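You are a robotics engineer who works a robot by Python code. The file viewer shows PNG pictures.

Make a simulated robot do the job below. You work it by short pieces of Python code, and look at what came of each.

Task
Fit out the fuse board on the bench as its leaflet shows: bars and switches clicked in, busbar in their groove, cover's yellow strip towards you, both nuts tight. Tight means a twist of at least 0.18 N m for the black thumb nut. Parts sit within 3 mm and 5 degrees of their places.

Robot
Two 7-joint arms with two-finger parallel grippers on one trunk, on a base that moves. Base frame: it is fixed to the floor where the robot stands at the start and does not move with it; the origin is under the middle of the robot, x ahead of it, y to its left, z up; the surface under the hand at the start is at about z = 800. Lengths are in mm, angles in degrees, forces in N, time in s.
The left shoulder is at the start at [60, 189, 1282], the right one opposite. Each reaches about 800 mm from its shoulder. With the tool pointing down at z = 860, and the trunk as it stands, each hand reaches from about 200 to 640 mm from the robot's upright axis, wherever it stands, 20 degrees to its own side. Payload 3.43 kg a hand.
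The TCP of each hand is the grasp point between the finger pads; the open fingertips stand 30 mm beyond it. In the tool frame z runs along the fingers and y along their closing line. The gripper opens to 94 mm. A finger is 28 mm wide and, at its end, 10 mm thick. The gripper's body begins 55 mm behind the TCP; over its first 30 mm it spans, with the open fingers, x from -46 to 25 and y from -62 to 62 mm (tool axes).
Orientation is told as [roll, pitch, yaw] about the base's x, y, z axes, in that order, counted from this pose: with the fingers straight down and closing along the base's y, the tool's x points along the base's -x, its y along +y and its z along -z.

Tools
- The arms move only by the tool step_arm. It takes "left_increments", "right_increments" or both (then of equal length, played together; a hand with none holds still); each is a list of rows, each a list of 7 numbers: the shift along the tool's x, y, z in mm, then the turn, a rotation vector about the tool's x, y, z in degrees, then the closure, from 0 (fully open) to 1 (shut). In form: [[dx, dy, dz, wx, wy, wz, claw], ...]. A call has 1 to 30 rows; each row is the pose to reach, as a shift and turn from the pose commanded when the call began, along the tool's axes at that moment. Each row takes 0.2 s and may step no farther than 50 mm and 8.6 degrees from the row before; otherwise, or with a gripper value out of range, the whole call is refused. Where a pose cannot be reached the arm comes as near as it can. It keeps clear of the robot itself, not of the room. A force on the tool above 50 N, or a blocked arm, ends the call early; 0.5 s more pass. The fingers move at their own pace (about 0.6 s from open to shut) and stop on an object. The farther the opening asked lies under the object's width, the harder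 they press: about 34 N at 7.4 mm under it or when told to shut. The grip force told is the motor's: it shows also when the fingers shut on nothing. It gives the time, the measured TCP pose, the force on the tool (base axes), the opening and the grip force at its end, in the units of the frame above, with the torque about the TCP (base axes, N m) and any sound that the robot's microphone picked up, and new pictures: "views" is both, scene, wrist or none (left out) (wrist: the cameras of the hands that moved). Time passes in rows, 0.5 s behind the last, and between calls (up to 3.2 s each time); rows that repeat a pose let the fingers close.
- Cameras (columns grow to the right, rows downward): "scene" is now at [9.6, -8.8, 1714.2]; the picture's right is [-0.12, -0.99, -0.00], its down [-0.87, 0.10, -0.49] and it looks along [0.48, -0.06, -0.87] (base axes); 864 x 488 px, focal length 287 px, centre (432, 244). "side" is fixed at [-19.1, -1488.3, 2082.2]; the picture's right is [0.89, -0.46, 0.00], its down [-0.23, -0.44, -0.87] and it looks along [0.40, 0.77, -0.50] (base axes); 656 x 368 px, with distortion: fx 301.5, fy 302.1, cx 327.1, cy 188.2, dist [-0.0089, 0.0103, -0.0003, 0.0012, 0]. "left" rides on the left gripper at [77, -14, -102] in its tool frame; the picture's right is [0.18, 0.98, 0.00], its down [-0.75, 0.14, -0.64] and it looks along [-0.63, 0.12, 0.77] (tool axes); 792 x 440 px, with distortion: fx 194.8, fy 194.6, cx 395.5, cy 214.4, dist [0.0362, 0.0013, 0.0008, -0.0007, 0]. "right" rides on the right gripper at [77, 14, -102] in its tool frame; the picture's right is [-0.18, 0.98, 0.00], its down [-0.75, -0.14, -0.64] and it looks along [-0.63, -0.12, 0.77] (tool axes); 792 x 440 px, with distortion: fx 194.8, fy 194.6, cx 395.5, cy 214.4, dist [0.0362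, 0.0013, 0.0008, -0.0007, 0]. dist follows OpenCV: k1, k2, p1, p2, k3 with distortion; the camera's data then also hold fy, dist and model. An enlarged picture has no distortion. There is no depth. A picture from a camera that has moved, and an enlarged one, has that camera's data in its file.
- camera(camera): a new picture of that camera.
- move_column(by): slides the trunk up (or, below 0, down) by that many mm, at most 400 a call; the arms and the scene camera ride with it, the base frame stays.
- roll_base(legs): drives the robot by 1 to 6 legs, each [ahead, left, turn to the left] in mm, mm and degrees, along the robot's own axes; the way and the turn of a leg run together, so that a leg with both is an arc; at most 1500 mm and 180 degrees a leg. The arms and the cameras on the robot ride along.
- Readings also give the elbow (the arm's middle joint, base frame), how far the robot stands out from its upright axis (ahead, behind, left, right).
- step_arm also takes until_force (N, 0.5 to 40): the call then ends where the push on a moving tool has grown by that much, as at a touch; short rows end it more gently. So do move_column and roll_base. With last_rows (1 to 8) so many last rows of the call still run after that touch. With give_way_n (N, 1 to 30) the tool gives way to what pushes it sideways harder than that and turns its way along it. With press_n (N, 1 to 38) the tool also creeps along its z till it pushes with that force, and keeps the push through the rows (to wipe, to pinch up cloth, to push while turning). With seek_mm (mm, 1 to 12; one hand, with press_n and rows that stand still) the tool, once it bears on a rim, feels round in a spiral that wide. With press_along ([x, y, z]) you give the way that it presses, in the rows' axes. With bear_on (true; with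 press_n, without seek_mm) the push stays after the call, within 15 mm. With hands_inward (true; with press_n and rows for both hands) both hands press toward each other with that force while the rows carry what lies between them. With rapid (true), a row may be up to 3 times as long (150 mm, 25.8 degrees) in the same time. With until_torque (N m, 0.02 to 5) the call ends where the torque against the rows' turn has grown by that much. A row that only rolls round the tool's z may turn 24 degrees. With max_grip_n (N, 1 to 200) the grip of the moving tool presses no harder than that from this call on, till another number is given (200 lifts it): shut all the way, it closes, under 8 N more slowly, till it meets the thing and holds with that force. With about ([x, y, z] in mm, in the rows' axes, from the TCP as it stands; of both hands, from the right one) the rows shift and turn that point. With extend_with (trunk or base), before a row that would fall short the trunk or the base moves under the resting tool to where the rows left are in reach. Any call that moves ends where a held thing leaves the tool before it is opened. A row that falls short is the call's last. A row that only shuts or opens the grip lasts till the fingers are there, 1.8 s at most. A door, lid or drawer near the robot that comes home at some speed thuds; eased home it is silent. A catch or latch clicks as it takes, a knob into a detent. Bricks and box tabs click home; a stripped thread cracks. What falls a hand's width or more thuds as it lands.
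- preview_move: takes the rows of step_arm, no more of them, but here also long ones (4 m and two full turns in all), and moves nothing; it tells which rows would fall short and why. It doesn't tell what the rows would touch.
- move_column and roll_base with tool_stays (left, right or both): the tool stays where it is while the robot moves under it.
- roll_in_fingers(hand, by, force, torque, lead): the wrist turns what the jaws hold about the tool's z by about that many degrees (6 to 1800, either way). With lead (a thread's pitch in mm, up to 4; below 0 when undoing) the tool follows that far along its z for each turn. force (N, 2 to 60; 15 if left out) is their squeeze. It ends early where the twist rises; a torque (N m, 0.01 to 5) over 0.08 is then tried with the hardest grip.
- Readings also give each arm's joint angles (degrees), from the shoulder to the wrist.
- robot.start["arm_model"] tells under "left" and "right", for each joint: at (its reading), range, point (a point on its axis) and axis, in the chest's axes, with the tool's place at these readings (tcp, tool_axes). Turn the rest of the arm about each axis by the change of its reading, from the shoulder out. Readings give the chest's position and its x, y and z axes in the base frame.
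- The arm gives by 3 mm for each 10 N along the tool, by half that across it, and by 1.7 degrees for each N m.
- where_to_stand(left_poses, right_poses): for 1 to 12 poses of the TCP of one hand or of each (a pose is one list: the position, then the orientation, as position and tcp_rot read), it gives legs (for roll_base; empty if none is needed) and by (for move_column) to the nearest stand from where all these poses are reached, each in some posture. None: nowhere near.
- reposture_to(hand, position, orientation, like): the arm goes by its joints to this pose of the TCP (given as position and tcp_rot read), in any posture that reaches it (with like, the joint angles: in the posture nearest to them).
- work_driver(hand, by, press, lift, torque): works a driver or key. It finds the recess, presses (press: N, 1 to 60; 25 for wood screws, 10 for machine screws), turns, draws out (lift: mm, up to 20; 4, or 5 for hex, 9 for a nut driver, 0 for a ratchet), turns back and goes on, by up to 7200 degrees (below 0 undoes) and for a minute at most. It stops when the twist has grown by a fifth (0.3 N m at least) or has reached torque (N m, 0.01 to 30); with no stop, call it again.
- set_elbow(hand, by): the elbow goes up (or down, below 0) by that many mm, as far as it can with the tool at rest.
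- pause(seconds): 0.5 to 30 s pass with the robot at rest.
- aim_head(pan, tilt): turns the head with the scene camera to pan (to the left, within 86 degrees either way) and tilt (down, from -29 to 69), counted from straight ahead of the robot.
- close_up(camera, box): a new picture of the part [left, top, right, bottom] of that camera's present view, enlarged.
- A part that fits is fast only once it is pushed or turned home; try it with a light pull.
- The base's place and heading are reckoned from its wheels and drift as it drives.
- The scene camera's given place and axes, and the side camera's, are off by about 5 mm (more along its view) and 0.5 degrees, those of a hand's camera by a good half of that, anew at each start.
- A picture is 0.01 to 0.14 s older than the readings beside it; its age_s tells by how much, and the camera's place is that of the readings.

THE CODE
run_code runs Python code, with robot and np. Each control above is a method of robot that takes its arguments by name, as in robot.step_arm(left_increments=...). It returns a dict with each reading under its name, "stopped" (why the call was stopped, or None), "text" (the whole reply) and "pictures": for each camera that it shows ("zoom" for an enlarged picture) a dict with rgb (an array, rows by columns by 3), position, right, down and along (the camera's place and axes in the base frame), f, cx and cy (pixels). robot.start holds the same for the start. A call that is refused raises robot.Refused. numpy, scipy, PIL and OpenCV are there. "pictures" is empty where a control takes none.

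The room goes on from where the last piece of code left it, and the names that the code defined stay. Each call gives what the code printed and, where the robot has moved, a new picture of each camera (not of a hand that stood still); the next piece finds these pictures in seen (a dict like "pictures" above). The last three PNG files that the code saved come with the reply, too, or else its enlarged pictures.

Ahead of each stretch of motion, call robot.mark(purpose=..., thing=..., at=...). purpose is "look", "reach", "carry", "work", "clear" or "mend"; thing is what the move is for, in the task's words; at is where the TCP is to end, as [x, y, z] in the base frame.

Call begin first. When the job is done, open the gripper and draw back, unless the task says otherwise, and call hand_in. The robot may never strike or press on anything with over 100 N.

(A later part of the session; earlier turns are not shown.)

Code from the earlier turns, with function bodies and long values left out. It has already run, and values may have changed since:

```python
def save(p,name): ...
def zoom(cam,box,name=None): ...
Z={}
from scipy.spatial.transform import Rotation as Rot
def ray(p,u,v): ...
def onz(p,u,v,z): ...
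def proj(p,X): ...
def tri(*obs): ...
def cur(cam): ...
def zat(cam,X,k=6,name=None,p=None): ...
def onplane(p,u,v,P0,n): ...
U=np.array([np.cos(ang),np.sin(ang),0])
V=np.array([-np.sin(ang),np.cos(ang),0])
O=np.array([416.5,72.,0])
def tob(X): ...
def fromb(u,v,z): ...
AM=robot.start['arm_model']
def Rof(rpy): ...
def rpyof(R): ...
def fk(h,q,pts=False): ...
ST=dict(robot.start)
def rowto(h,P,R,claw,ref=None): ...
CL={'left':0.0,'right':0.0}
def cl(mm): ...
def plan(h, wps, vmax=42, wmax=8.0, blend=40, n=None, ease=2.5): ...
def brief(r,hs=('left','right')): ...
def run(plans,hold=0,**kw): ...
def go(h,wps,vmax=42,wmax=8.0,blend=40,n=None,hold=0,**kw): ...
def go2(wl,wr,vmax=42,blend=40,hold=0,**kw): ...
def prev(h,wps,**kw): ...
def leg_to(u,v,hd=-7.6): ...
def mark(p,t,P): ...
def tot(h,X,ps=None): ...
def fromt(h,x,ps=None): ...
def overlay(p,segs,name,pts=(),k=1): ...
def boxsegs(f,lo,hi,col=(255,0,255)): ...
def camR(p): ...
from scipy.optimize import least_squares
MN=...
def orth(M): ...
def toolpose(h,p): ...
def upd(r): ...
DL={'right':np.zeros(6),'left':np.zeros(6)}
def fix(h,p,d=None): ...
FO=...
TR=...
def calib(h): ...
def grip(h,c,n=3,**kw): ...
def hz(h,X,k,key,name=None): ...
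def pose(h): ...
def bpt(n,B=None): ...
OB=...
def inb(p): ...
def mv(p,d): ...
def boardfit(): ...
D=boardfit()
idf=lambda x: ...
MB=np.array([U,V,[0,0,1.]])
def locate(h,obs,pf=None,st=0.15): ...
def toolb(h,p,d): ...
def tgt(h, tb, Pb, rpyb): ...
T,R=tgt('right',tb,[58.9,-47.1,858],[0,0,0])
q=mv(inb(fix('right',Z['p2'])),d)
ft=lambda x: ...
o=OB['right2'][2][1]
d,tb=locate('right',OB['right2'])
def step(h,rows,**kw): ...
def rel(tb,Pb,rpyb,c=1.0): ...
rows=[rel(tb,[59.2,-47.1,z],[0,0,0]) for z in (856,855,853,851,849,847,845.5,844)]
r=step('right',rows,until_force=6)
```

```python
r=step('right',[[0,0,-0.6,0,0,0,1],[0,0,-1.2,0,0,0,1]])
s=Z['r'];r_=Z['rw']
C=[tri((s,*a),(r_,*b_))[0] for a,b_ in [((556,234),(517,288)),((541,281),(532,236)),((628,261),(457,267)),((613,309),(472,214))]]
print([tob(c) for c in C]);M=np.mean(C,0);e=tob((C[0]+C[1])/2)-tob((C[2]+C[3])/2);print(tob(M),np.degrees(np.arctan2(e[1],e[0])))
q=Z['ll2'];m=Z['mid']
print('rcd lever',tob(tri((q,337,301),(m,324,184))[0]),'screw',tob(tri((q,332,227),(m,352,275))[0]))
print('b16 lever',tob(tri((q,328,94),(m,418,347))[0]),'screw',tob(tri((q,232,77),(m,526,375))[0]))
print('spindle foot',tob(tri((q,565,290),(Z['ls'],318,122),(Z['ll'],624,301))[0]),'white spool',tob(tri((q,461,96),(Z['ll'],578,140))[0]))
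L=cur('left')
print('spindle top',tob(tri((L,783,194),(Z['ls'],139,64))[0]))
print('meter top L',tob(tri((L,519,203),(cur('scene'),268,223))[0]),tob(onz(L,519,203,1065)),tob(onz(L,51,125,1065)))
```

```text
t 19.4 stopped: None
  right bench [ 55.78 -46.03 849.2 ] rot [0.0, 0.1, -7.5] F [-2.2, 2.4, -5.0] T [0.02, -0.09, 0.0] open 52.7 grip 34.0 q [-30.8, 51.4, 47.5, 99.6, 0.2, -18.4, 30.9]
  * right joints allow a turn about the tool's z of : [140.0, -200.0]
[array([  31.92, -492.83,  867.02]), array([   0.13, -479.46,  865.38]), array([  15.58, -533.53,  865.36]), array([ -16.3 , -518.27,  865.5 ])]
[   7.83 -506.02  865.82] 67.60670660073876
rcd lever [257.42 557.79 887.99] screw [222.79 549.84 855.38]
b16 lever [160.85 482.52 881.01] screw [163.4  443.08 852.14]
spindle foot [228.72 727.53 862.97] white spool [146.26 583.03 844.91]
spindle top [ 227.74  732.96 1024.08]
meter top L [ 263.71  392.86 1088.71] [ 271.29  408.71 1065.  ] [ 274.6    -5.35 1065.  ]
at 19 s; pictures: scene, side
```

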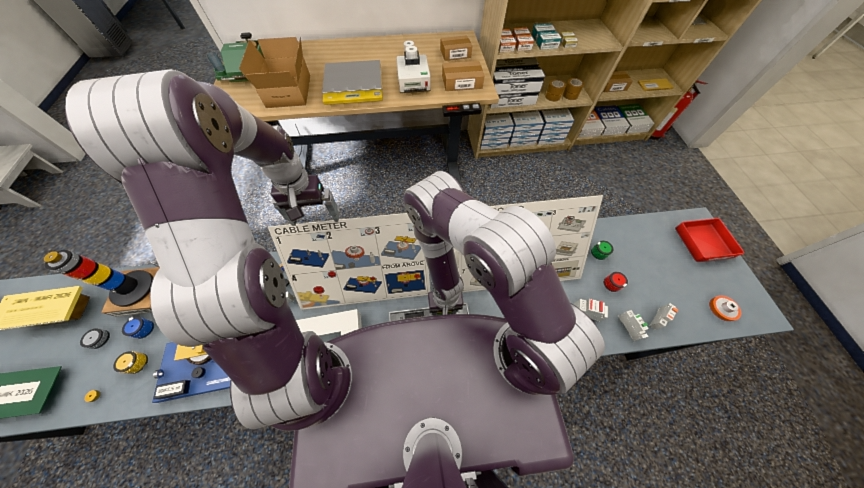

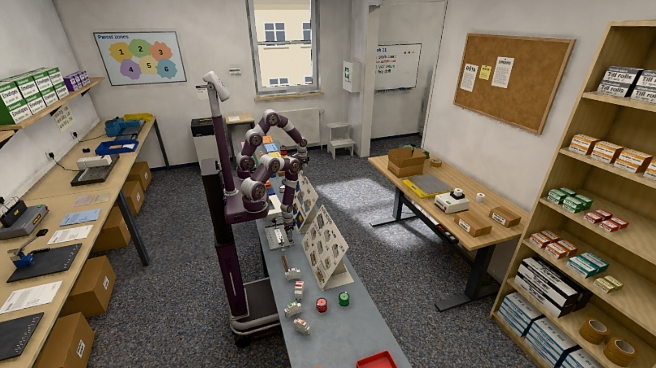

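```python
def Y(a): return [0,0,a-7.6]
mark('clear','green bar',fromb(56,-46,900))
r=step('right',[[0,0,1,0,0,0,cl(68)],[0,0,1,0,0,0,cl(68)],[0,0,-8,0,0,0,cl(68)],[0,0,-28,0,0,0,cl(68)]])
Z['p4']=zoom('right',[300,100,500,211],'a.png')
wl=[(fromb(215,490,1138),Y(0))]
wr=[(fromb(56,-46,965),),(fromb(4,-506,965),Y(-22.4),cl(66)),(fromb(4,-506,922),)]
if prev('left',wl) and prev('right',wr):
    mark('reach','blue bar',fromb(215,490,1138))
    r=go2(wl,wr)
    Z['ll3']=zoom('left',[280,60,520,220],'b.png')
    hz('right',fromb(4,-506,860),3,'m1','c.png')
```

```text
t 20.7 stopped: None
  right bench [ 55.86 -45.92 879.8 ] rot [-0.3, 0.2, -7.1] F [0.2, -0.7, 0.6] T [-0.05, 0.01, 0.05] open 67.8 grip 0.0 q [-30.9, 45.2, 47.1, 104.9, 0.3, -17.1, 30.4]
  * right joints allow a turn about the tool's z of : [140.0, -200.0]
8 rows: every row is in reach
16 rows: right hand would fall short: row 6, 7, 8, 9, 10, 11, 12, 13, 14, 15, 16 (row 6: the arm would meet the robot's body; short by 33.0 mm and 2.0 degrees; another posture of the arm reaches the last pose; with extend_with the robot looks for a place from which the rows are in reach)
at 21 s; pictures: scene, right, side, a.png
```

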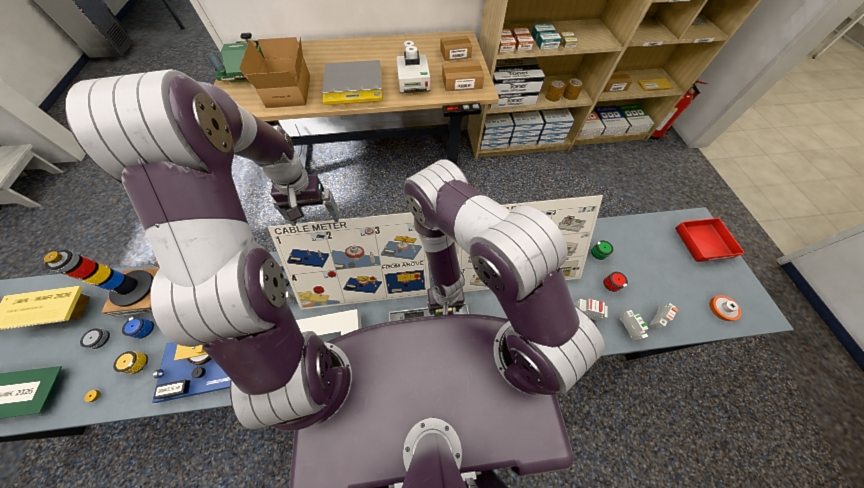

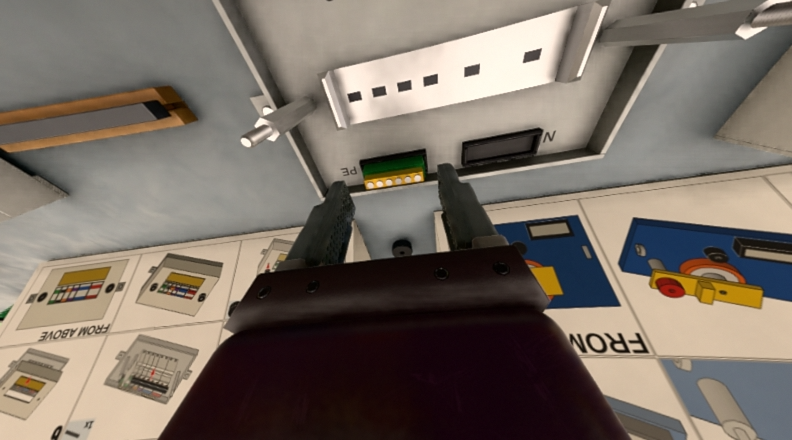

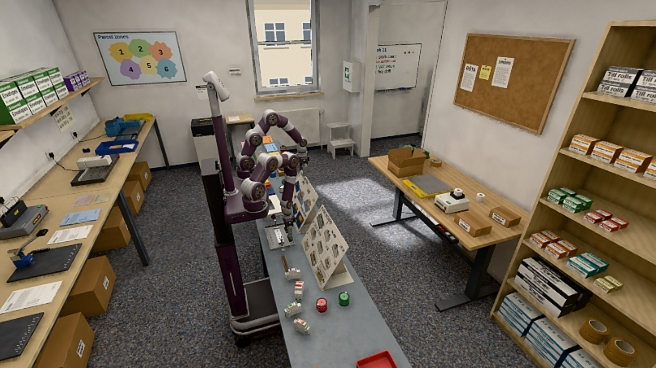

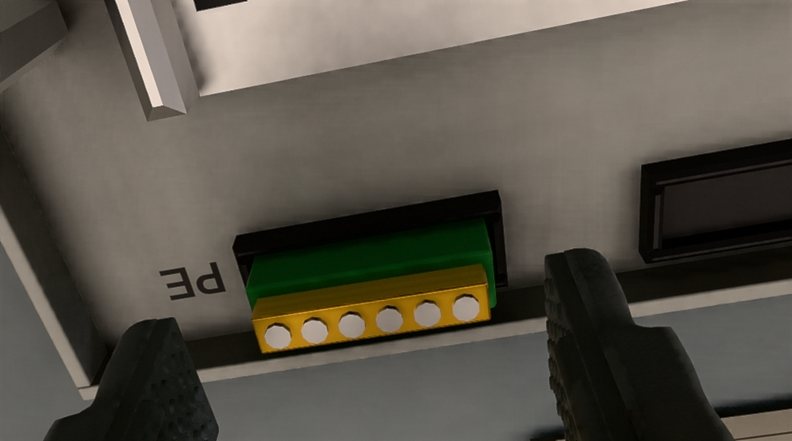

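```python
wr=[(fromb(62,-46,950),),(fromb(75,-260,950),Y(-10)),(fromb(4,-506,950),Y(-22.4),cl(68)),(fromb(4,-506,922),)]
if prev('left',wl) and prev('right',wr):
    mark('reach','blue bar',fromb(215,490,1138))
    r=go2(wl,wr)
    Z['ll3']=zoom('left',[280,60,520,220],'b.png')
    hz('right',fromb(4,-506,860),3,'m1','c.png')
```

```text
8 rows: every row is in reach
16 rows: every row is in reach
t 26.2 stopped: None
  left bench [ 214.43  488.85 1138.9 ] rot [-0.1, 0.1, -7.3] F [-0.6, 0.1, 0.2] T [-0.02, 0.0, -0.01] open 94.0 grip 0.1 q [37.5, 38.0, 1.8, 94.1, -0.1, 46.2, -37.5]
  right bench [   2.47 -507.73  920.1 ] rot [0.4, -0.1, -30.1] F [0.1, -0.3, 0.5] T [0.0, 0.02, -0.01] open 67.8 grip 0.0 q [68.7, 33.7, 61.3, 63.7, 1.1, 21.5, -46.9]
  * left joints allow a turn about the tool's z of : [130.0, -210.0]
  * right joints allow a turn about the tool's z of : [220.0, -120.0]
at 26 s; pictures: scene, right, left, side, b.png, c.png
```

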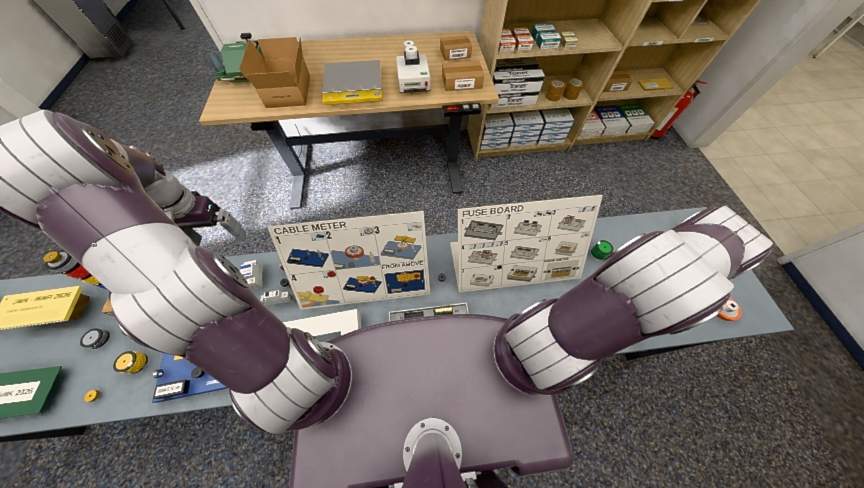

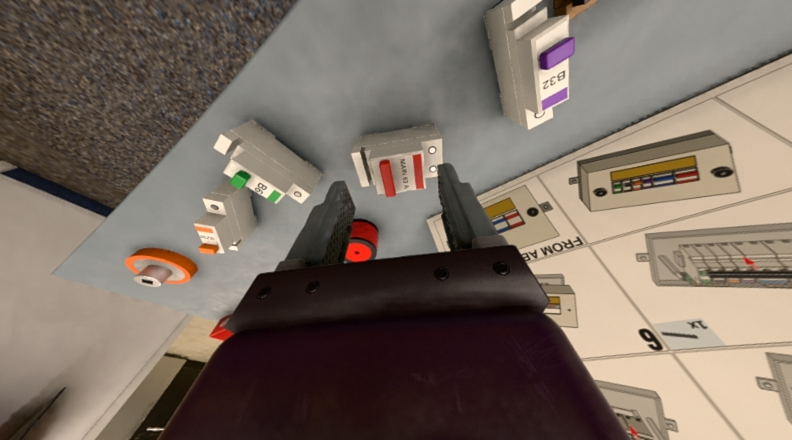

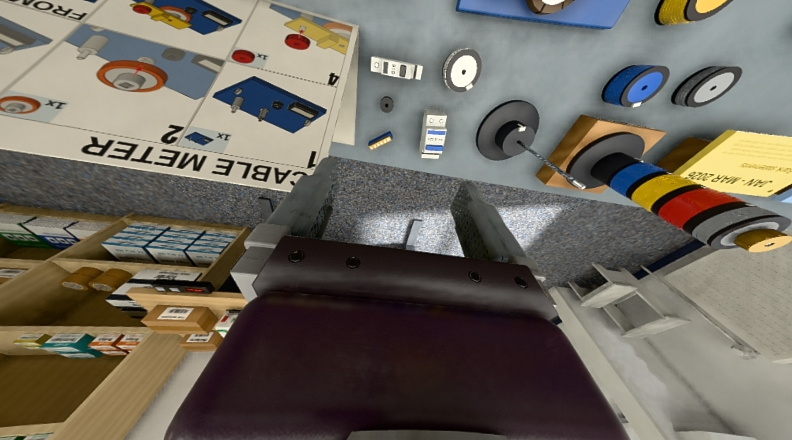

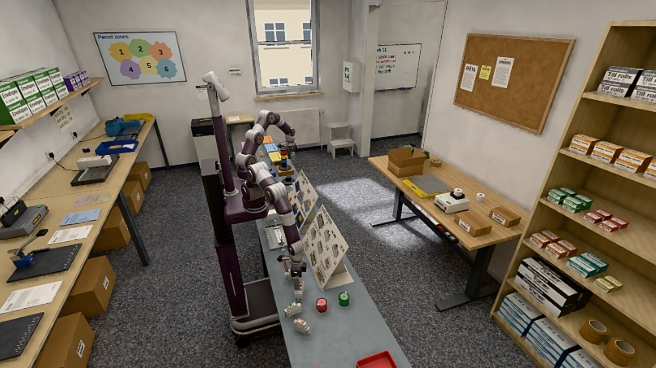

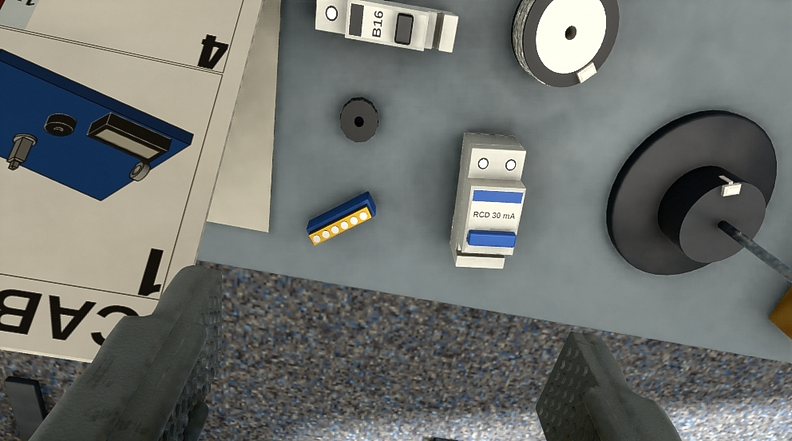

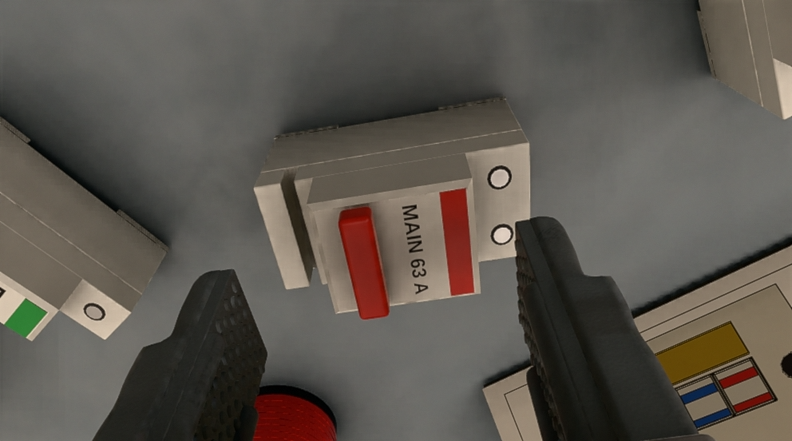

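```python
Z['bb']=zoom('left',[330,85,462,158],'a.png')
Z['bs']=zoom('scene',[170,180,310,315],'b.png')
Z['gs']=zat('side',pose('right')[0]+[0,0,100],5.5,'c.png')
q=Z['ll3']
FO['left']=[('ll3',94.1,-1,1,(222,270)),('ll3',94.1,1,1,(572,332)),('ll3',94.1,1,-1,(537,411))]
x=calib('left')
for nm,u,v,z in [('s1',317,239,829),('s6',364,214.5,829),('nut',359,121,812),('rcd screw',483,163,845),('rcd screw',511,165,845),('b16 screw',331,13,845),('prop corner',269,232,802),('prop',280,5,802),('far edge',400,305,800)]:
    print(nm,tob(onz(q,u,v,z)))
```

```text
[ 2.02 -2.95  0.53  0.21  0.13 -0.07 13.91  0.08] [0.97 0.7  1.34 0.22 0.24 0.19 0.28 0.47] [ 1.01 -1.48  0.27  0.86  0.52 -0.27 -0.59  0.97 -0.3   0.47  0.87 -0.17 -0.83 -0.57]
s1 [303.68 452.65 829.  ]
s6 [278.65 484.82 829.  ]
nut [221.67 471.12 812.  ]
rcd screw [224.23 557.31 845.  ]
rcd screw [221.84 576.25 845.  ]
b16 screw [163.43 446.3  845.  ]
prop corner [316.18 412.64 802.  ]
prop [168.27 411.02 802.  ]
far edge [360.55 530.36 800.  ]
at 26 s; pictures: a.png, b.png, c.png
```

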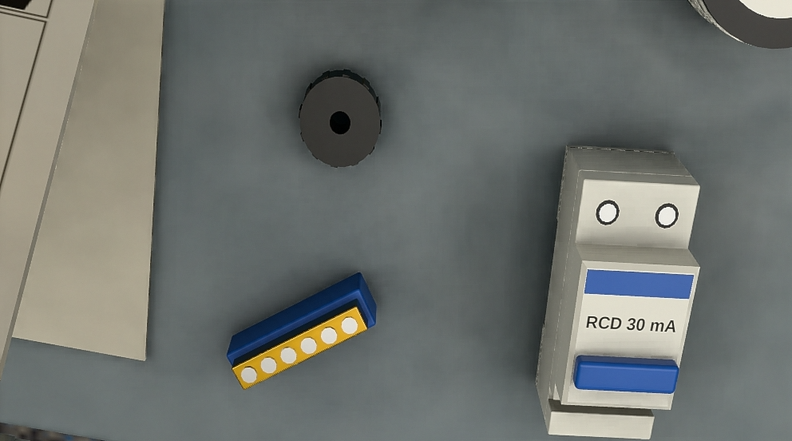

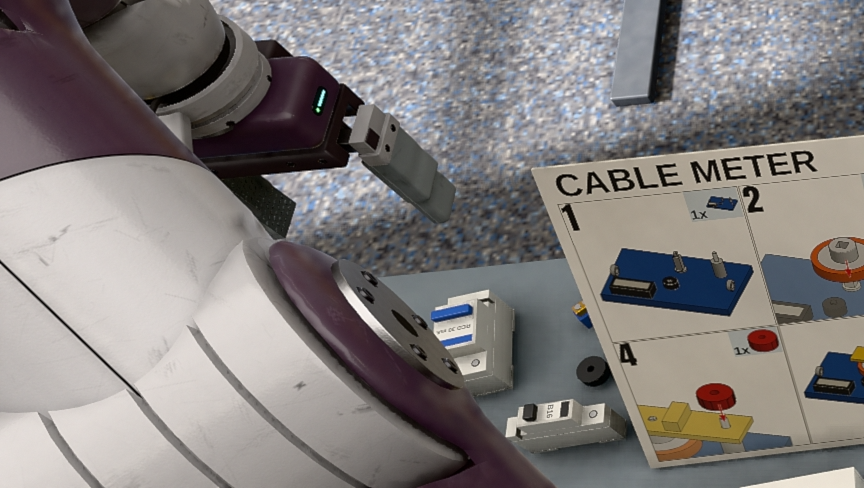

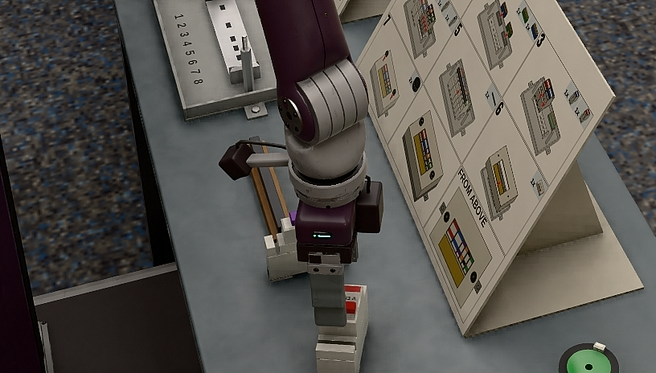

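```python
DL['left']=x[:6]
d4,tb4=locate('right',[('p4',dict(PFRb=(237,236),PFLb=(498,190),PFRt=(233,247),PRLt=(508,286),NFRb=(641,166),NRRt=(646,262),cRR=(80,398))),('p4',{})])
q=mv(inb(fix('right',Z['p4'])),d4)
for nm,u,v,uu in [('screw',278,337,61.1),('screw',466,308,61.1),('green top front',246,291,54.1),('green top front',493,251,54.1),('brass top front',252,320,56.6),('brass top front',486,283,56.6),('brass top rear',490,318,65.6)]: print(nm,onplane(q,u,v,[uu,0,0],np.array([1.,0,0])))
q=mv(inb(fix('right',Z['p1'])),D['right']);print('wall',onz(q,400,228,817),onz(q,400,220,817))
q=fix('left',Z['bb']);A=tob(onz(q,249,374.5,829));B=tob(onz(q,350,325,829));BB=(A+B)/2;aBB=np.degrees(np.arctan2(*(B-A)[[1,0]]));print(BB,aBB,np.linalg.norm(A-B))
print('leaflet corner',tob(tri((fix('left',L),519,203),(Z['bs'],531,167))[0]),tob(onz(fix('left',L),519,203,1065)),tob(onz(Z['bs'],531,167,1065)),'prop',tob(onz(q,146,360,802)))
fr=lambda x:fromt('right',x)
HB=[([-25,-62,-118],[25,62,-45]),([-47,-26,-112],[-25,26,-66]),([62,-4,-124],[99,32,-82]),([-37,-37,-175],[37,37,-118])]
overlay(Z['gs'],sum([boxsegs(fr,*b) for b in HB],[]),'a.png',k=2,pts=[fr([0,0,-205])]);print(Z['gs']['f'],(fr([0,0,-205])-Z['gs']['position'])@Z['gs']['along'])
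```

```text
delta [ 2.58 -0.97 -0.84  0.03  0.02 -0.23] rms 1.06 max 2.97
tool in board [ 58.97 -46.57 878.15] [-0.17  0.19  0.32]
screw [ 61.1  -66.86 834.12]
screw [ 61.1  -26.81 834.12]
green top front [ 54.1  -73.27 824.58]
green top front [ 54.1  -19.7  824.68]
brass top front [ 56.6  -71.39 833.31]
brass top front [ 56.6  -22.19 833.28]
brass top rear [ 65.6  -22.06 831.9 ]
wall [ 79.03  -2.93 817.  ] [ 76.57  -2.88 817.  ]
[288.23 464.28 829.  ] 126.62299014857152 40.08806505017433
leaflet corner [ 271.2   406.36 1066.45] [ 267.92  404.01 1065.  ] [ 276.71  410.1  1065.  ] prop [312.89 408.31 802.  ]
1653.6 1436.3621637832975
at 26 s; pictures: a.png
```

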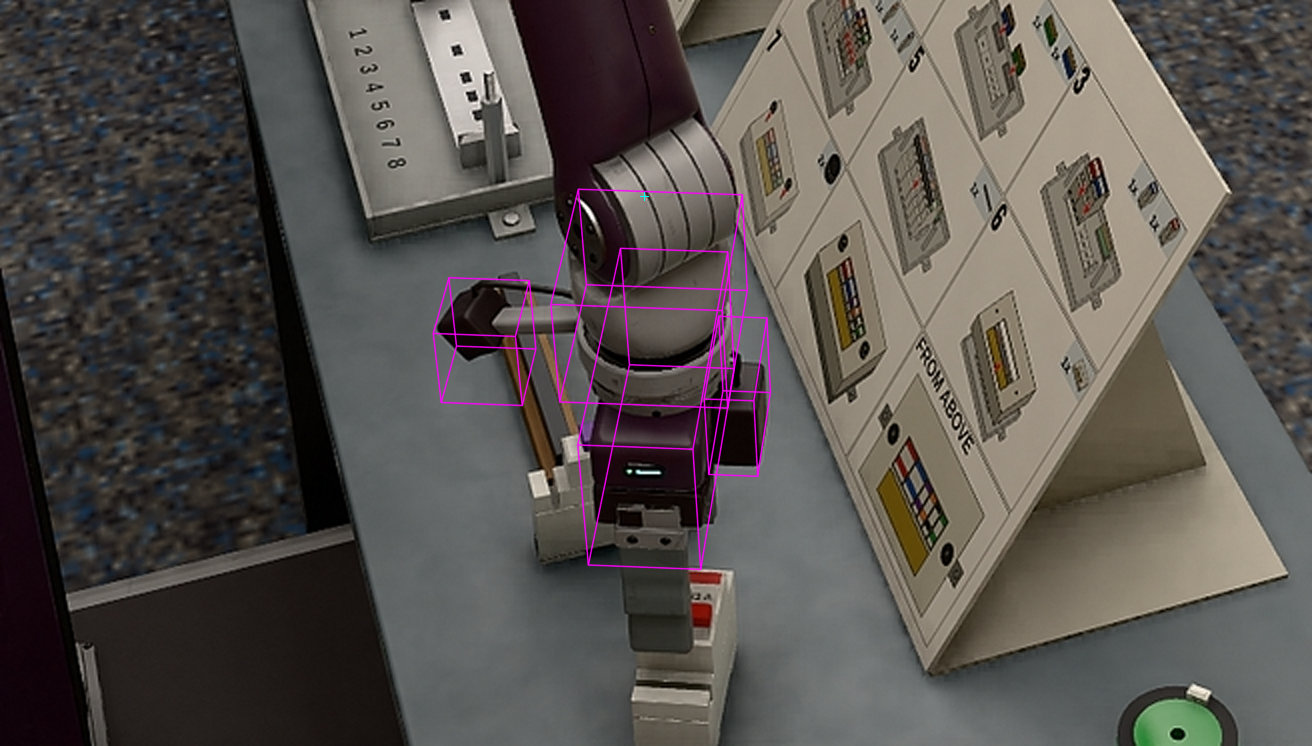

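```python
def Rl(yawb,lean=0,side=0): return Rof(Y(yawb))@Rot.from_euler('yx',[-lean,side],degrees=True).as_matrix()
def gridbox(lo,hi,st=8):
    g=np.meshgrid(*[np.linspace(a,b,max(2,int((b-a)/st)+1)) for a,b in zip(lo,hi)]);return np.c_[g[0].ravel(),g[1].ravel(),g[2].ravel()]
def handpts(h,op):
    sg=1 if h=='right' else -1;o=op/2
    cam=gridbox([62,-4,-127],[101,32,-88])*[1,sg,1]
    a=np.linspace(0,6.28,24);cy=np.vstack([np.c_[38*np.cos(a),38*np.sin(a),np.full(24,z)] for z in range(-205,-112,10)])
    return dict(body=gridbox([-25,-62,-118],[25,62,-55]),box=gridbox([-47,-28,-112],[-25,28,-66]),cam=cam,wrist=cy,
      fing=np.vstack([gridbox([-14,o,12],[14,o+10,30],5),gridbox([-14,-o-10,12],[14,-o,30],5),gridbox([-15,o,-55],[15,o+17,12]),gridbox([-15,-o-17,-55],[15,-o,12])]))
def dleaf(X,v0,v1):
    a=np.array([124,800.]);b=np.array([277,1066.]);e=(b-a)/np.linalg.norm(b-a)
    w=X[:,[0,2]]-a;t=np.clip(w@e,0,np.linalg.norm(b-a));d=np.linalg.norm(w-t[:,None]*e,axis=1)
    return np.hypot(d,X[:,1]-np.clip(X[:,1],v0,v1))-3
LEAF=[(-14,410),(-529,-108)]
def clear(h,P,R,op,pitch=42):
    out={}
    f=lambda X:min(dleaf((X-O)@MB.T,*l).min() for l in LEAF)
    for k,x in handpts(h,op).items(): out[k]=round(float(f(P+x@R.T)))
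    W=P+R@[0,0,-205];S=np.array(ST['chest position'])+np.array(ST['chest axes']).T@AM[h]['point'][1]
    e=S-W;e[2]=0;rch=np.linalg.norm(e);e=e/rch*np.cos(np.radians(pitch))+[0,0,np.sin(np.radians(pitch))]
    out['fore']=round(float(f(W+np.linspace(0,200,30)[:,None]*e))-40);out['reach']=round(rch);return out
Rg=Rl(aBB-180,7);tip=fromb(BB[0],BB[1],815.5);G=tip-Rg[:,2]*30
w=[(fromb(262,505,1085),Rl(-40,4),cl(60)),(fromb(278,488,950),Rg,cl(36)),(G+[0,0,38],)]
for P,R,c in plan('left',w+[(G,)]): print(tob(P),clear('left',P,R,94*(1-c)))
prev('left',w+[(G,)])
```

```text
[ 216.49  488.67 1137.  ] {'body': 129, 'box': 144, 'cam': 204, 'wrist': 193, 'fing': 64, 'fore': 250, 'reach': 448}
[ 221.56  490.49 1131.21] {'body': 124, 'box': 138, 'cam': 199, 'wrist': 187, 'fing': 60, 'fore': 245, 'reach': 452}
[ 230.02  493.52 1121.54] {'body': 116, 'box': 128, 'cam': 192, 'wrist': 178, 'fing': 56, 'fore': 236, 'reach': 459}
[ 238.47  496.56 1111.88] {'body': 107, 'box': 119, 'cam': 186, 'wrist': 170, 'fing': 53, 'fore': 227, 'reach': 467}
[ 246.93  499.33 1100.86] {'body': 99, 'box': 109, 'cam': 180, 'wrist': 160, 'fing': 52, 'fore': 217, 'reach': 475}
[ 255.4   501.36 1086.02] {'body': 87, 'box': 96, 'cam': 172, 'wrist': 147, 'fing': 50, 'fore': 204, 'reach': 483}
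[ 263.86  501.53 1061.61] {'body': 69, 'box': 75, 'cam': 159, 'wrist': 125, 'fing': 48, 'fore': 183, 'reach': 491}
[ 269.21  497.34 1024.14] {'body': 48, 'box': 45, 'cam': 143, 'wrist': 92, 'fing': 44, 'fore': 149, 'reach': 493}
[273.66 492.59 986.58] {'body': 33, 'box': 32, 'cam': 130, 'wrist': 64, 'fing': 46, 'fore': 117, 'reach': 495}
[278.1  486.16 949.29] {'body': 21, 'box': 29, 'cam': 118, 'wrist': 47, 'fing': 46, 'fore': 87, 'reach': 496}
[282.49 476.41 912.71] {'body': 15, 'box': 28, 'cam': 104, 'wrist': 39, 'fing': 48, 'fore': 57, 'reach': 494}
[285.74 468.   875.73] {'body': 11, 'box': 41, 'cam': 94, 'wrist': 34, 'fing': 59, 'fore': 34, 'reach': 492}
[286.05 467.22 852.9 ] {'body': 17, 'box': 51, 'cam': 94, 'wrist': 35, 'fing': 69, 'fore': 27, 'reach': 492}
[286.05 467.22 845.28] {'body': 20, 'box': 54, 'cam': 95, 'wrist': 36, 'fing': 72, 'fore': 25, 'reach': 492}
14 rows: every row is in reach
at 26 s; pictures: scene, side
```

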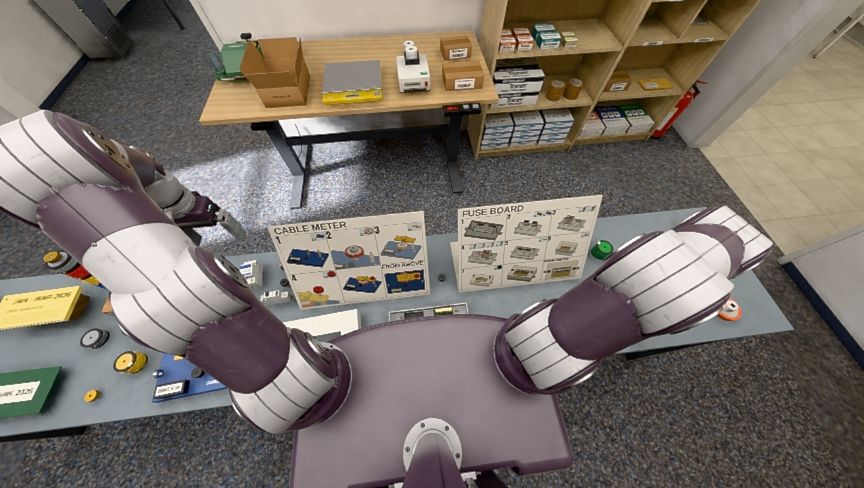

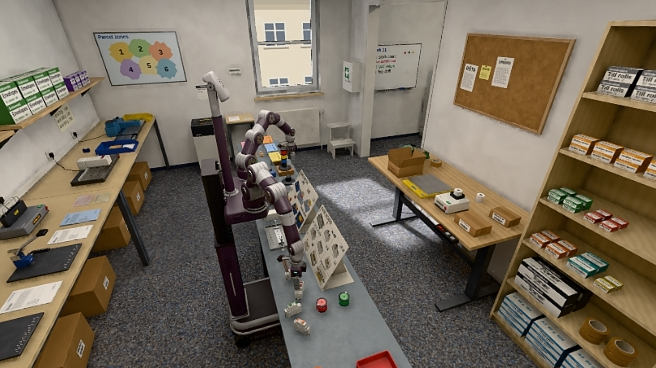

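```python
mark('reach','blue bar',G)
w=[(fromb(262,508,1085),Rl(-40,4),cl(60)),(fromb(280,498,960),Rg,cl(36)),(G+V*14+[0,0,40],)]
print([clear('left',P,R,94*(1-c))['body'] for P,R,c in plan('left',w+[(G,)])])
r=go('left',w,vmax=36)
hz('left',fromb(BB[0],BB[1],825),3.5,'b1','a.png')
Z['b1s']=zoom('scene',[190,190,320,310],'b.png')
Z['b1f']=zoom('left',[330,140,462,213],'c.png')
```

```text
[129, 124, 116, 108, 99, 88, 71, 51, 38, 30, 26, 20, 19, 20]
t 29.1 stopped: None
  left bench [287.94 483.83 888.6 ] rot [0.2, -6.9, -61.3] F [-0.4, 0.7, -0.3] T [-0.02, -0.03, 0.0] open 37.3 grip 0.1 q [34.9, 78.5, 5.6, 61.1, 12.2, 35.1, -99.0]
  * left joints allow a turn about the tool's z of : [70.0, -270.0]
at 29 s; pictures: scene, left, side, a.png, b.png, c.png
```

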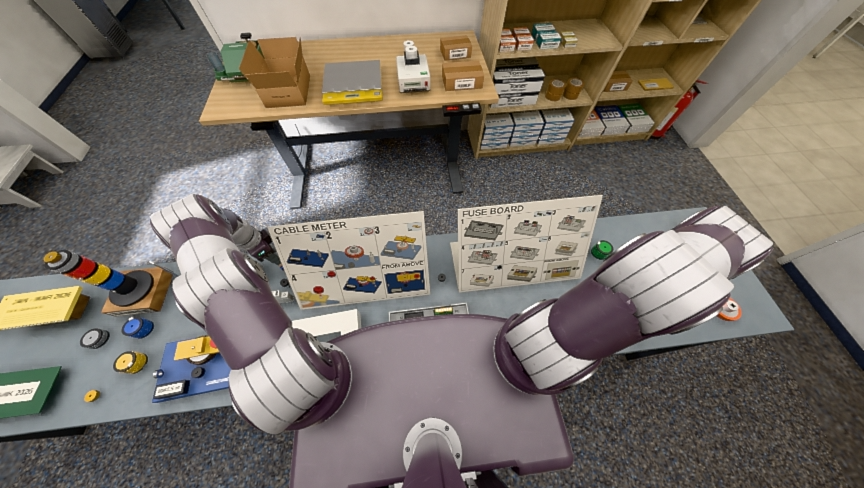

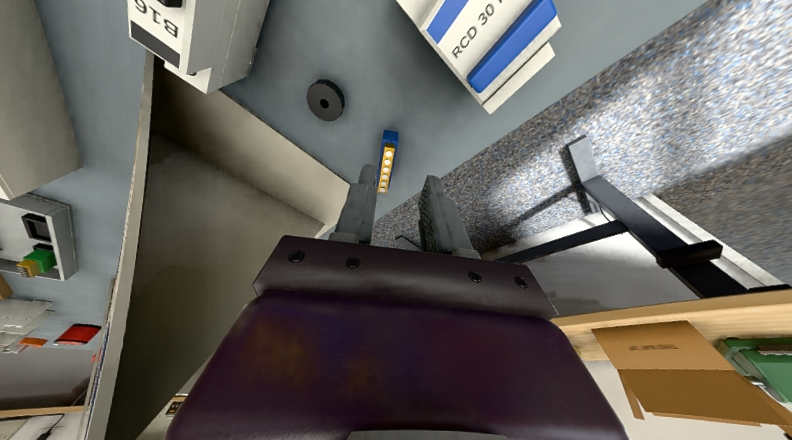

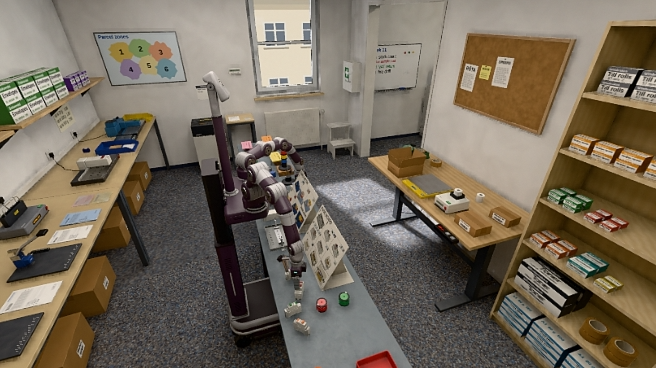

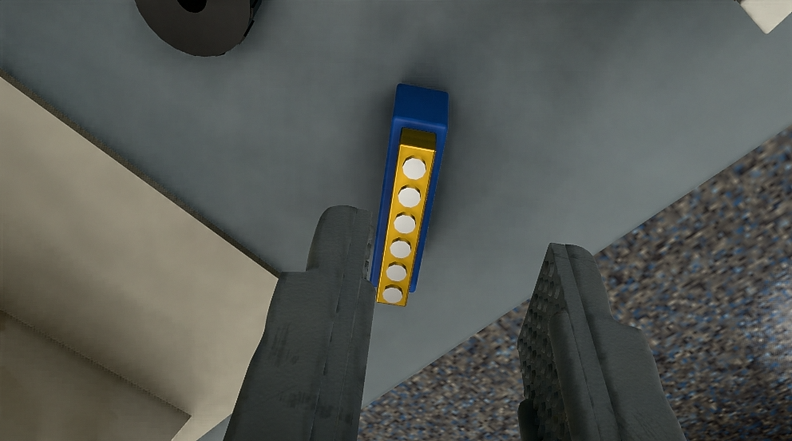

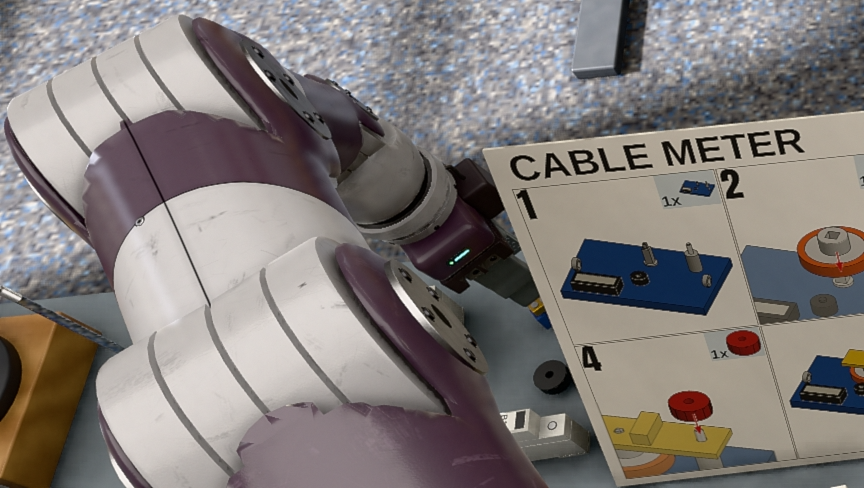

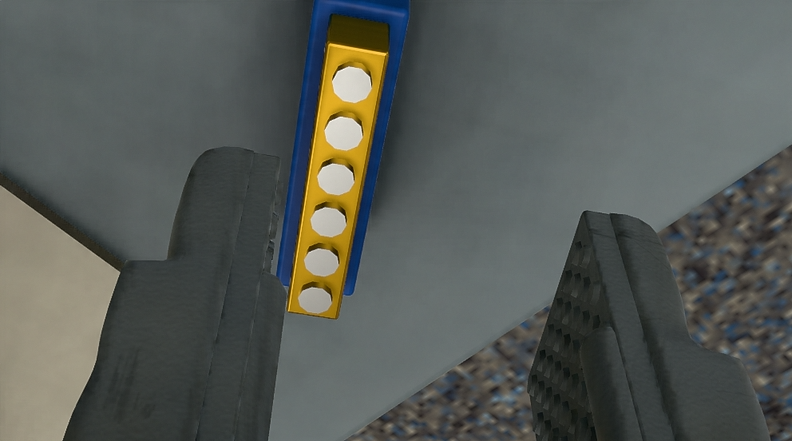

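```python
FO['left']+=[('b1f',37.1,-1,1,(280,156)),('b1f',37.1,1,1,(584,210)),('b1f',37.1,1,-1,(527,387))]
TR['left']=[[('b1',414,168),('bb',350,325)],[('b1',393,295),('bb',249,374.5)],[('b1',194,1),('bb',339.5,122.5)],[('b1',765,34),('bb',563,403)],[('b1',398,83),('bb',359,272)]]
def calib(h):
    keys=sorted({tuple(np.round(Z[k]['position'],1)) for t in TR[h] for k,_,_ in t})
    def res(x):
        d=x[:6];a,off=x[6:8];R=list(d[:3]/2.5)+list(d[3:]/0.25)+[(off-0.4)/0.5,(a-13.7)/.5]
        N={k:x[8+6*i:][:6] for i,k in enumerate(keys)}
        for n in N.values(): R+=list(n[:3]/0.9)+list(n[3:]/0.13)
        for k,o,sy,sx,uv in FO[h]:
            q=fix(h,Z[k],d);X=fromt(h,[sx*a,sy*(o/2+off),30],toolpose(h,Z[k]))
            R+=list((proj(q,X)-uv)/q['f']*150/0.25)
        for t in TR[h]:
            ob=[(mv(fix(h,Z[k],d),N[tuple(np.round(Z[k]['position'],1))]),u,v) for k,u,v in t];X,_=tri(*ob)
            for q,u,v in ob: R+=list((proj(q,X)-[u,v])/1.2)
        return np.array(R)
    s=least_squares(res,np.r_[np.zeros(6),13.7,0.5,np.zeros(6*len(keys))]);C=np.linalg.inv(s.jac.T@s.jac)
    print(h,s.x[:8],np.sqrt(np.diag(C))[:8],np.abs(s.fun).max());return s.x
xl=calib('left');xr=calib('right');print(DL)
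DL['left']=xl[:6]
def objfit(q,obs,x0,tilt=False,zp=None):
    # pose (x,y,z,yaw[,rx,ry]) of an upright thing from its model points and their pixels, in the frame of camera q
    def tf(x): return Rot.from_euler('xyz',[x[4],x[5],x[3]] if tilt else [0,0,x[3]],degrees=True).as_matrix()
    def res(x):
        R=np.concatenate([proj(q,x[:3]+tf(x)@np.array(m,float))-uv for m,uv in obs])
        return R if zp is None else np.r_[R,(x[2]-zp[0])/zp[1]]
    s=least_squares(res,np.r_[x0,[0,0] if tilt else []]);print('fit',s.x,'sd',np.sqrt(np.diag(np.linalg.pinv(s.jac.T@s.jac))),'rms',np.sqrt(np.mean(s.fun**2)).round(2));return s.x
q=inb(fix('left',Z['b1f']))
scr=[((20-8*i,0,30.3),uv) for i,uv in enumerate([(352,85),(343.5,133.5),(336,179),(328.5,222),(322,262),(315,300)])]
xb=objfit(q,scr,[288,464,800,126]);print(tob(toolpose('left',Z['b1f'])[0]),tob(pose('left')[0]))
for t in TR['left']:
    X,e=tri(*[(fix('left',Z[k]),u,v) for k,u,v in t]);print(tob(X),np.round(e,2))
```

```text
left [ 1.97 -4.32  0.1  -0.31  0.24 -0.23 14.    0.42] [0.67 0.54 0.8  0.17 0.2  0.15 0.16 0.21] 3.7207808893331182
right [ 2.21  2.75  2.68  0.13  0.23 -0.04 13.54  0.76] [0.72 0.56 0.91 0.18 0.19 0.12 0.16 0.28] 1.6483765462900144
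{'right': array([2.03, 3.95, 2.96, 0.56, 0.26, 0.11]), 'left': array([ 2.02, -2.95,  0.53,  0.21,  0.13, -0.07])}
fit [288.08 464.11 797.6  126.77] sd [0.38 0.44 0.83 0.26] rms 0.15
[287.72 482.58 888.58] [287.83 483.21 888.59]
[273.68 482.93 834.19] [0.1 0.1]
[297.82 451.14 832.61] [0.16 0.16]
[218.1  468.94 817.65] [1.02 1.02]
[265.76 549.68 892.99] [1.66 1.66]
[264.95 483.97 804.62] [0.07 0.07]
at 29 s; pictures: none, as the robot has not moved
```

```python
Z['b1g']=zoom('left',[270,0,580,172],'a.png')
TR['left'][3]=[('b1',765,34),('bb',549,434)];TR['left'].pop(2)
xl=calib('left');DL['left']=xl[:6]
q=inb(fix('left',Z['b1f']));xb=objfit(q,scr,[288,464,800,126])
for t in TR['left']:
    X,e=tri(*[(fix('left',Z[k]),u,v) for k,u,v in t]);print(tob(X),np.round(e,2))
```

```text
left [ 2.48 -2.77 -0.68  0.28  0.2  -0.06 14.03  0.53] [0.68 0.55 0.81 0.18 0.2  0.16 0.16 0.21] 1.303579737008658
fit [287.48 464.3  798.4  126.53] sd [0.37 0.44 0.83 0.26] rms 0.16
[275.89 480.12 827.86] [0.16 0.16]
[299.99 447.78 827.93] [0.07 0.07]
[293.68 554.61 845.59] [0.17 0.17]
[266.91 480.96 796.87] [0.35 0.35]
at 29 s; pictures: a.png
```

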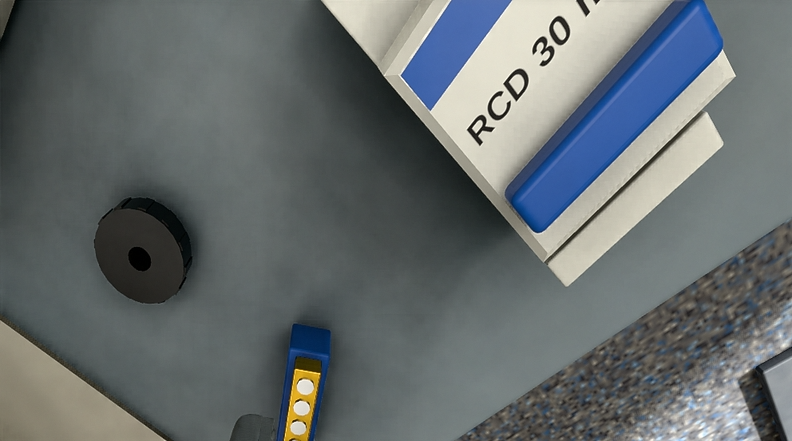

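```python
Rg=Rl(xb[3]-180,7);G=fromb(xb[0],xb[1],xb[2]+15.0)-Rg[:,2]*30+(pose('left')[0]-toolpose('left',Z['b1f'])[0])
r=go('left',[(G+[0,0,25],Rg),(G,)],vmax=14,blend=8)
Z['b2f']=zoom('left',[330,150,462,223],'a.png')
print(tob(G),tob(pose('left')[0]))
```

```text
t 30.8 stopped: None
  left bench [284.46 469.04 840.6 ] rot [0.1, -7.0, -61.3] F [-0.7, -0.3, 0.2] T [0.04, -0.01, 0.0] open 37.3 grip 0.0 q [33.7, 85.3, 6.2, 56.4, 13.2, 32.3, -98.9]
  * left joints allow a turn about the tool's z of : [70.0, -270.0]
[285.41 467.86 843.19] [284.27 468.94 840.9 ]
at 31 s; pictures: scene, left, side, a.png
```

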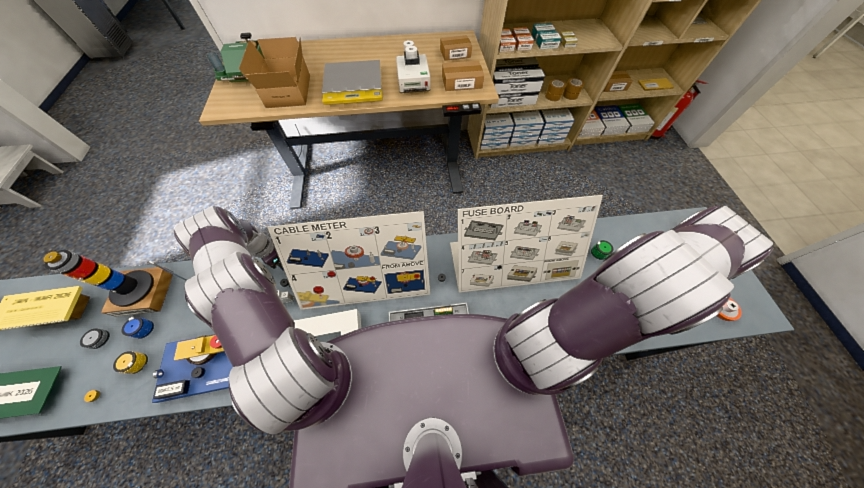

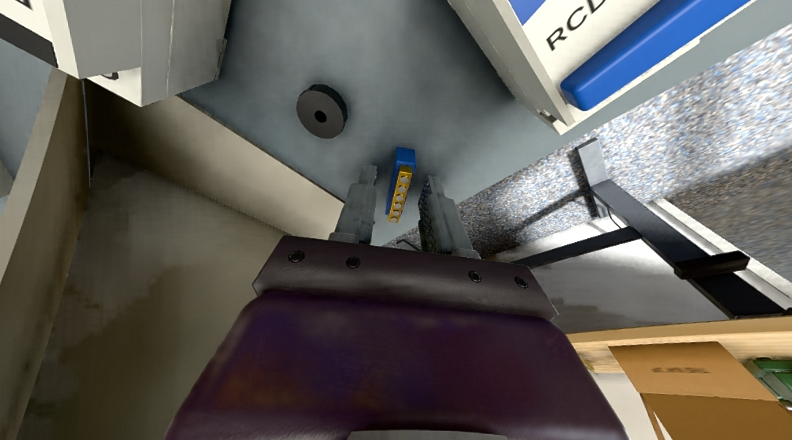

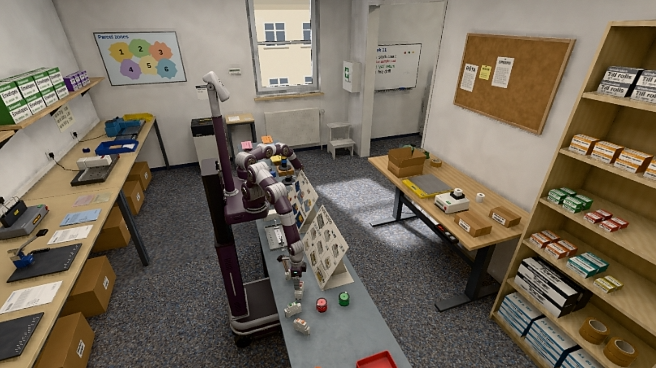

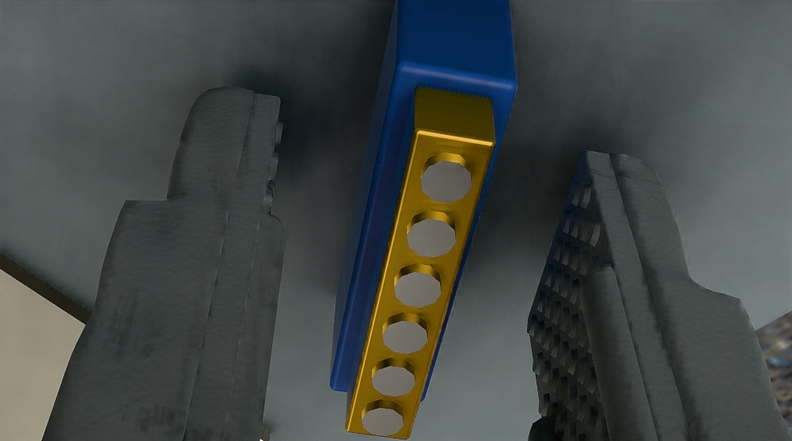

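```python
q=inb(fix('left',Z['b2f']))
scr=[((20-8*i,0,30.3),uv) for i,uv in enumerate([(446.5,181.5),(431.5,238.5),(418,290),(405,337),(393.5,380.5),(382.5,420.5)])]
xb=objfit(q,scr,[288,464,800,126])
tb=toolb('left',Z['b2f'],np.zeros(6));print('tip centre',tb[0]+tb[1]@[0,0,30]-xb[:3],'low corner',tb[0]+tb[1]@[14,0,30]-xb[:3],'bar in tool',(xb[:3]-tb[0])@tb[1])
```

```text
fit [286.87 465.37 798.12 126.4 ] sd [0.34 0.32 0.51 0.21] rms 0.32
tool in board [284.08 468.84 841.21] [  0.11  -6.96 -53.78]
tip centre [-0.6   0.57 13.31] low corner [-8.81 11.78 11.61] bar in tool [ 0.81  0.12 43.31]
at 31 s; pictures: none, as the robot has not moved
```

```python
r=step('left',[[0,0,-2.2,0,0,0,cl(30)],[0,0,-2.2,0,0,0,cl(24)],[0,0,-2.2,0,0,0,1],[0,0,-2.2,0,0,0,1]])
Z['b3f']=zoom('left',[320,140,480,229],'a.png')
P=pose('left')[0]
Rp=Rl(-90,7)
w=[(P+[0,0,18],),(P+V*16+[0,0,50],),(fromb(270,500,950),),(fromb(110,490,965),Rl(-70,7)),(fromb(85,300,965),Rp),(fromb(60,50,960),),(fromb(58,50,890),)]
for P_,R_,c in plan('left',w,blend=40): print(tob(P_),clear('left',P_,R_,14))
prev('left',w)
```

```text
t 32.1 stopped: None
  left bench [284.13 468.49 842.7 ] rot [0.1, -6.8, -60.8] F [-0.4, 0.4, -0.9] T [0.0, 0.02, -0.03] open 12.8 grip 34.0 q [33.7, 84.6, 6.4, 57.1, 13.1, 32.0, -98.3]
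  * left_mean force : [0.11, -0.12, -0.04]
  * right_mean force : [0.01, 0.13, -0.25]
  * left joints allow a turn about the tool's z of : [70.0, -270.0]
[284.13 467.83 851.06] {'body': 17, 'box': 50, 'cam': 94, 'wrist': 35, 'fing': 79, 'fore': 27, 'reach': 490}
[284.13 474.5  874.22] {'body': 16, 'box': 43, 'cam': 100, 'wrist': 40, 'fing': 72, 'fore': 39, 'reach': 494}
[279.38 489.   911.6 ] {'body': 27, 'box': 37, 'cam': 116, 'wrist': 50, 'fing': 67, 'fore': 68, 'reach': 498}
[260.35 497.5  944.72] {'body': 37, 'box': 38, 'cam': 135, 'wrist': 60, 'fing': 64, 'fore': 96, 'reach': 489}
[221.54 496.97 954.54] {'body': 63, 'box': 47, 'cam': 156, 'wrist': 75, 'fing': 58, 'fore': 114, 'reach': 460}
[181.28 494.46 958.32] {'body': 82, 'box': 65, 'cam': 175, 'wrist': 97, 'fing': 62, 'fore': 136, 'reach': 431}
[141.08 491.37 962.08] {'body': 94, 'box': 84, 'cam': 193, 'wrist': 123, 'fing': 76, 'fore': 162, 'reach': 403}
[109.86 468.39 964.74] {'body': 87, 'box': 98, 'cam': 195, 'wrist': 136, 'fing': 75, 'fore': 176, 'reach': 367}
[101.95 428.84 965.  ] {'body': 73, 'box': 102, 'cam': 174, 'wrist': 129, 'fing': 67, 'fore': 169, 'reach': 334}
[ 96.67 388.68 965.  ] {'body': 76, 'box': 109, 'cam': 158, 'wrist': 129, 'fing': 72, 'fore': 168, 'reach': 304}
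[ 91.38 348.51 965.  ] {'body': 81, 'box': 116, 'cam': 150, 'wrist': 133, 'fing': 78, 'fore': 171, 'reach': 277}
[ 86.29 308.32 964.87] {'body': 85, 'box': 121, 'cam': 149, 'wrist': 136, 'fing': 82, 'fore': 174, 'reach': 253}
[ 81.82 268.06 964.35] {'body': 87, 'box': 125, 'cam': 150, 'wrist': 140, 'fing': 85, 'fore': 177, 'reach': 233}
[ 77.78 227.76 963.56] {'body': 91, 'box': 129, 'cam': 153, 'wrist': 143, 'fing': 88, 'fore': 180, 'reach': 219}
[ 73.75 187.46 962.75] {'body': 94, 'box': 132, 'cam': 156, 'wrist': 146, 'fing': 91, 'fore': 183, 'reach': 212}
[ 69.72 147.15 961.94] {'body': 97, 'box': 135, 'cam': 159, 'wrist': 149, 'fing': 94, 'fore': 186, 'reach': 212}
[ 65.69 106.85 961.14] {'body': 100, 'box': 138, 'cam': 162, 'wrist': 152, 'fing': 97, 'fore': 189, 'reach': 220}
[ 61.6   67.19 956.19] {'body': 101, 'box': 139, 'cam': 163, 'wrist': 153, 'fing': 99, 'fore': 190, 'reach': 235}
[ 58.93  50.   922.4 ] {'body': 86, 'box': 124, 'cam': 148, 'wrist': 139, 'fing': 84, 'fore': 176, 'reach': 242}
[ 58.23  50.   898.1 ] {'body': 75, 'box': 113, 'cam': 137, 'wrist': 127, 'fing': 72, 'fore': 164, 'reach': 241}
[ 58.  50. 890.] {'body': 71, 'box': 109, 'cam': 133, 'wrist': 123, 'fing': 69, 'fore': 161, 'reach': 241}
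21 rows: every row is in reach
at 32 s; pictures: scene, left, side, a.png
```

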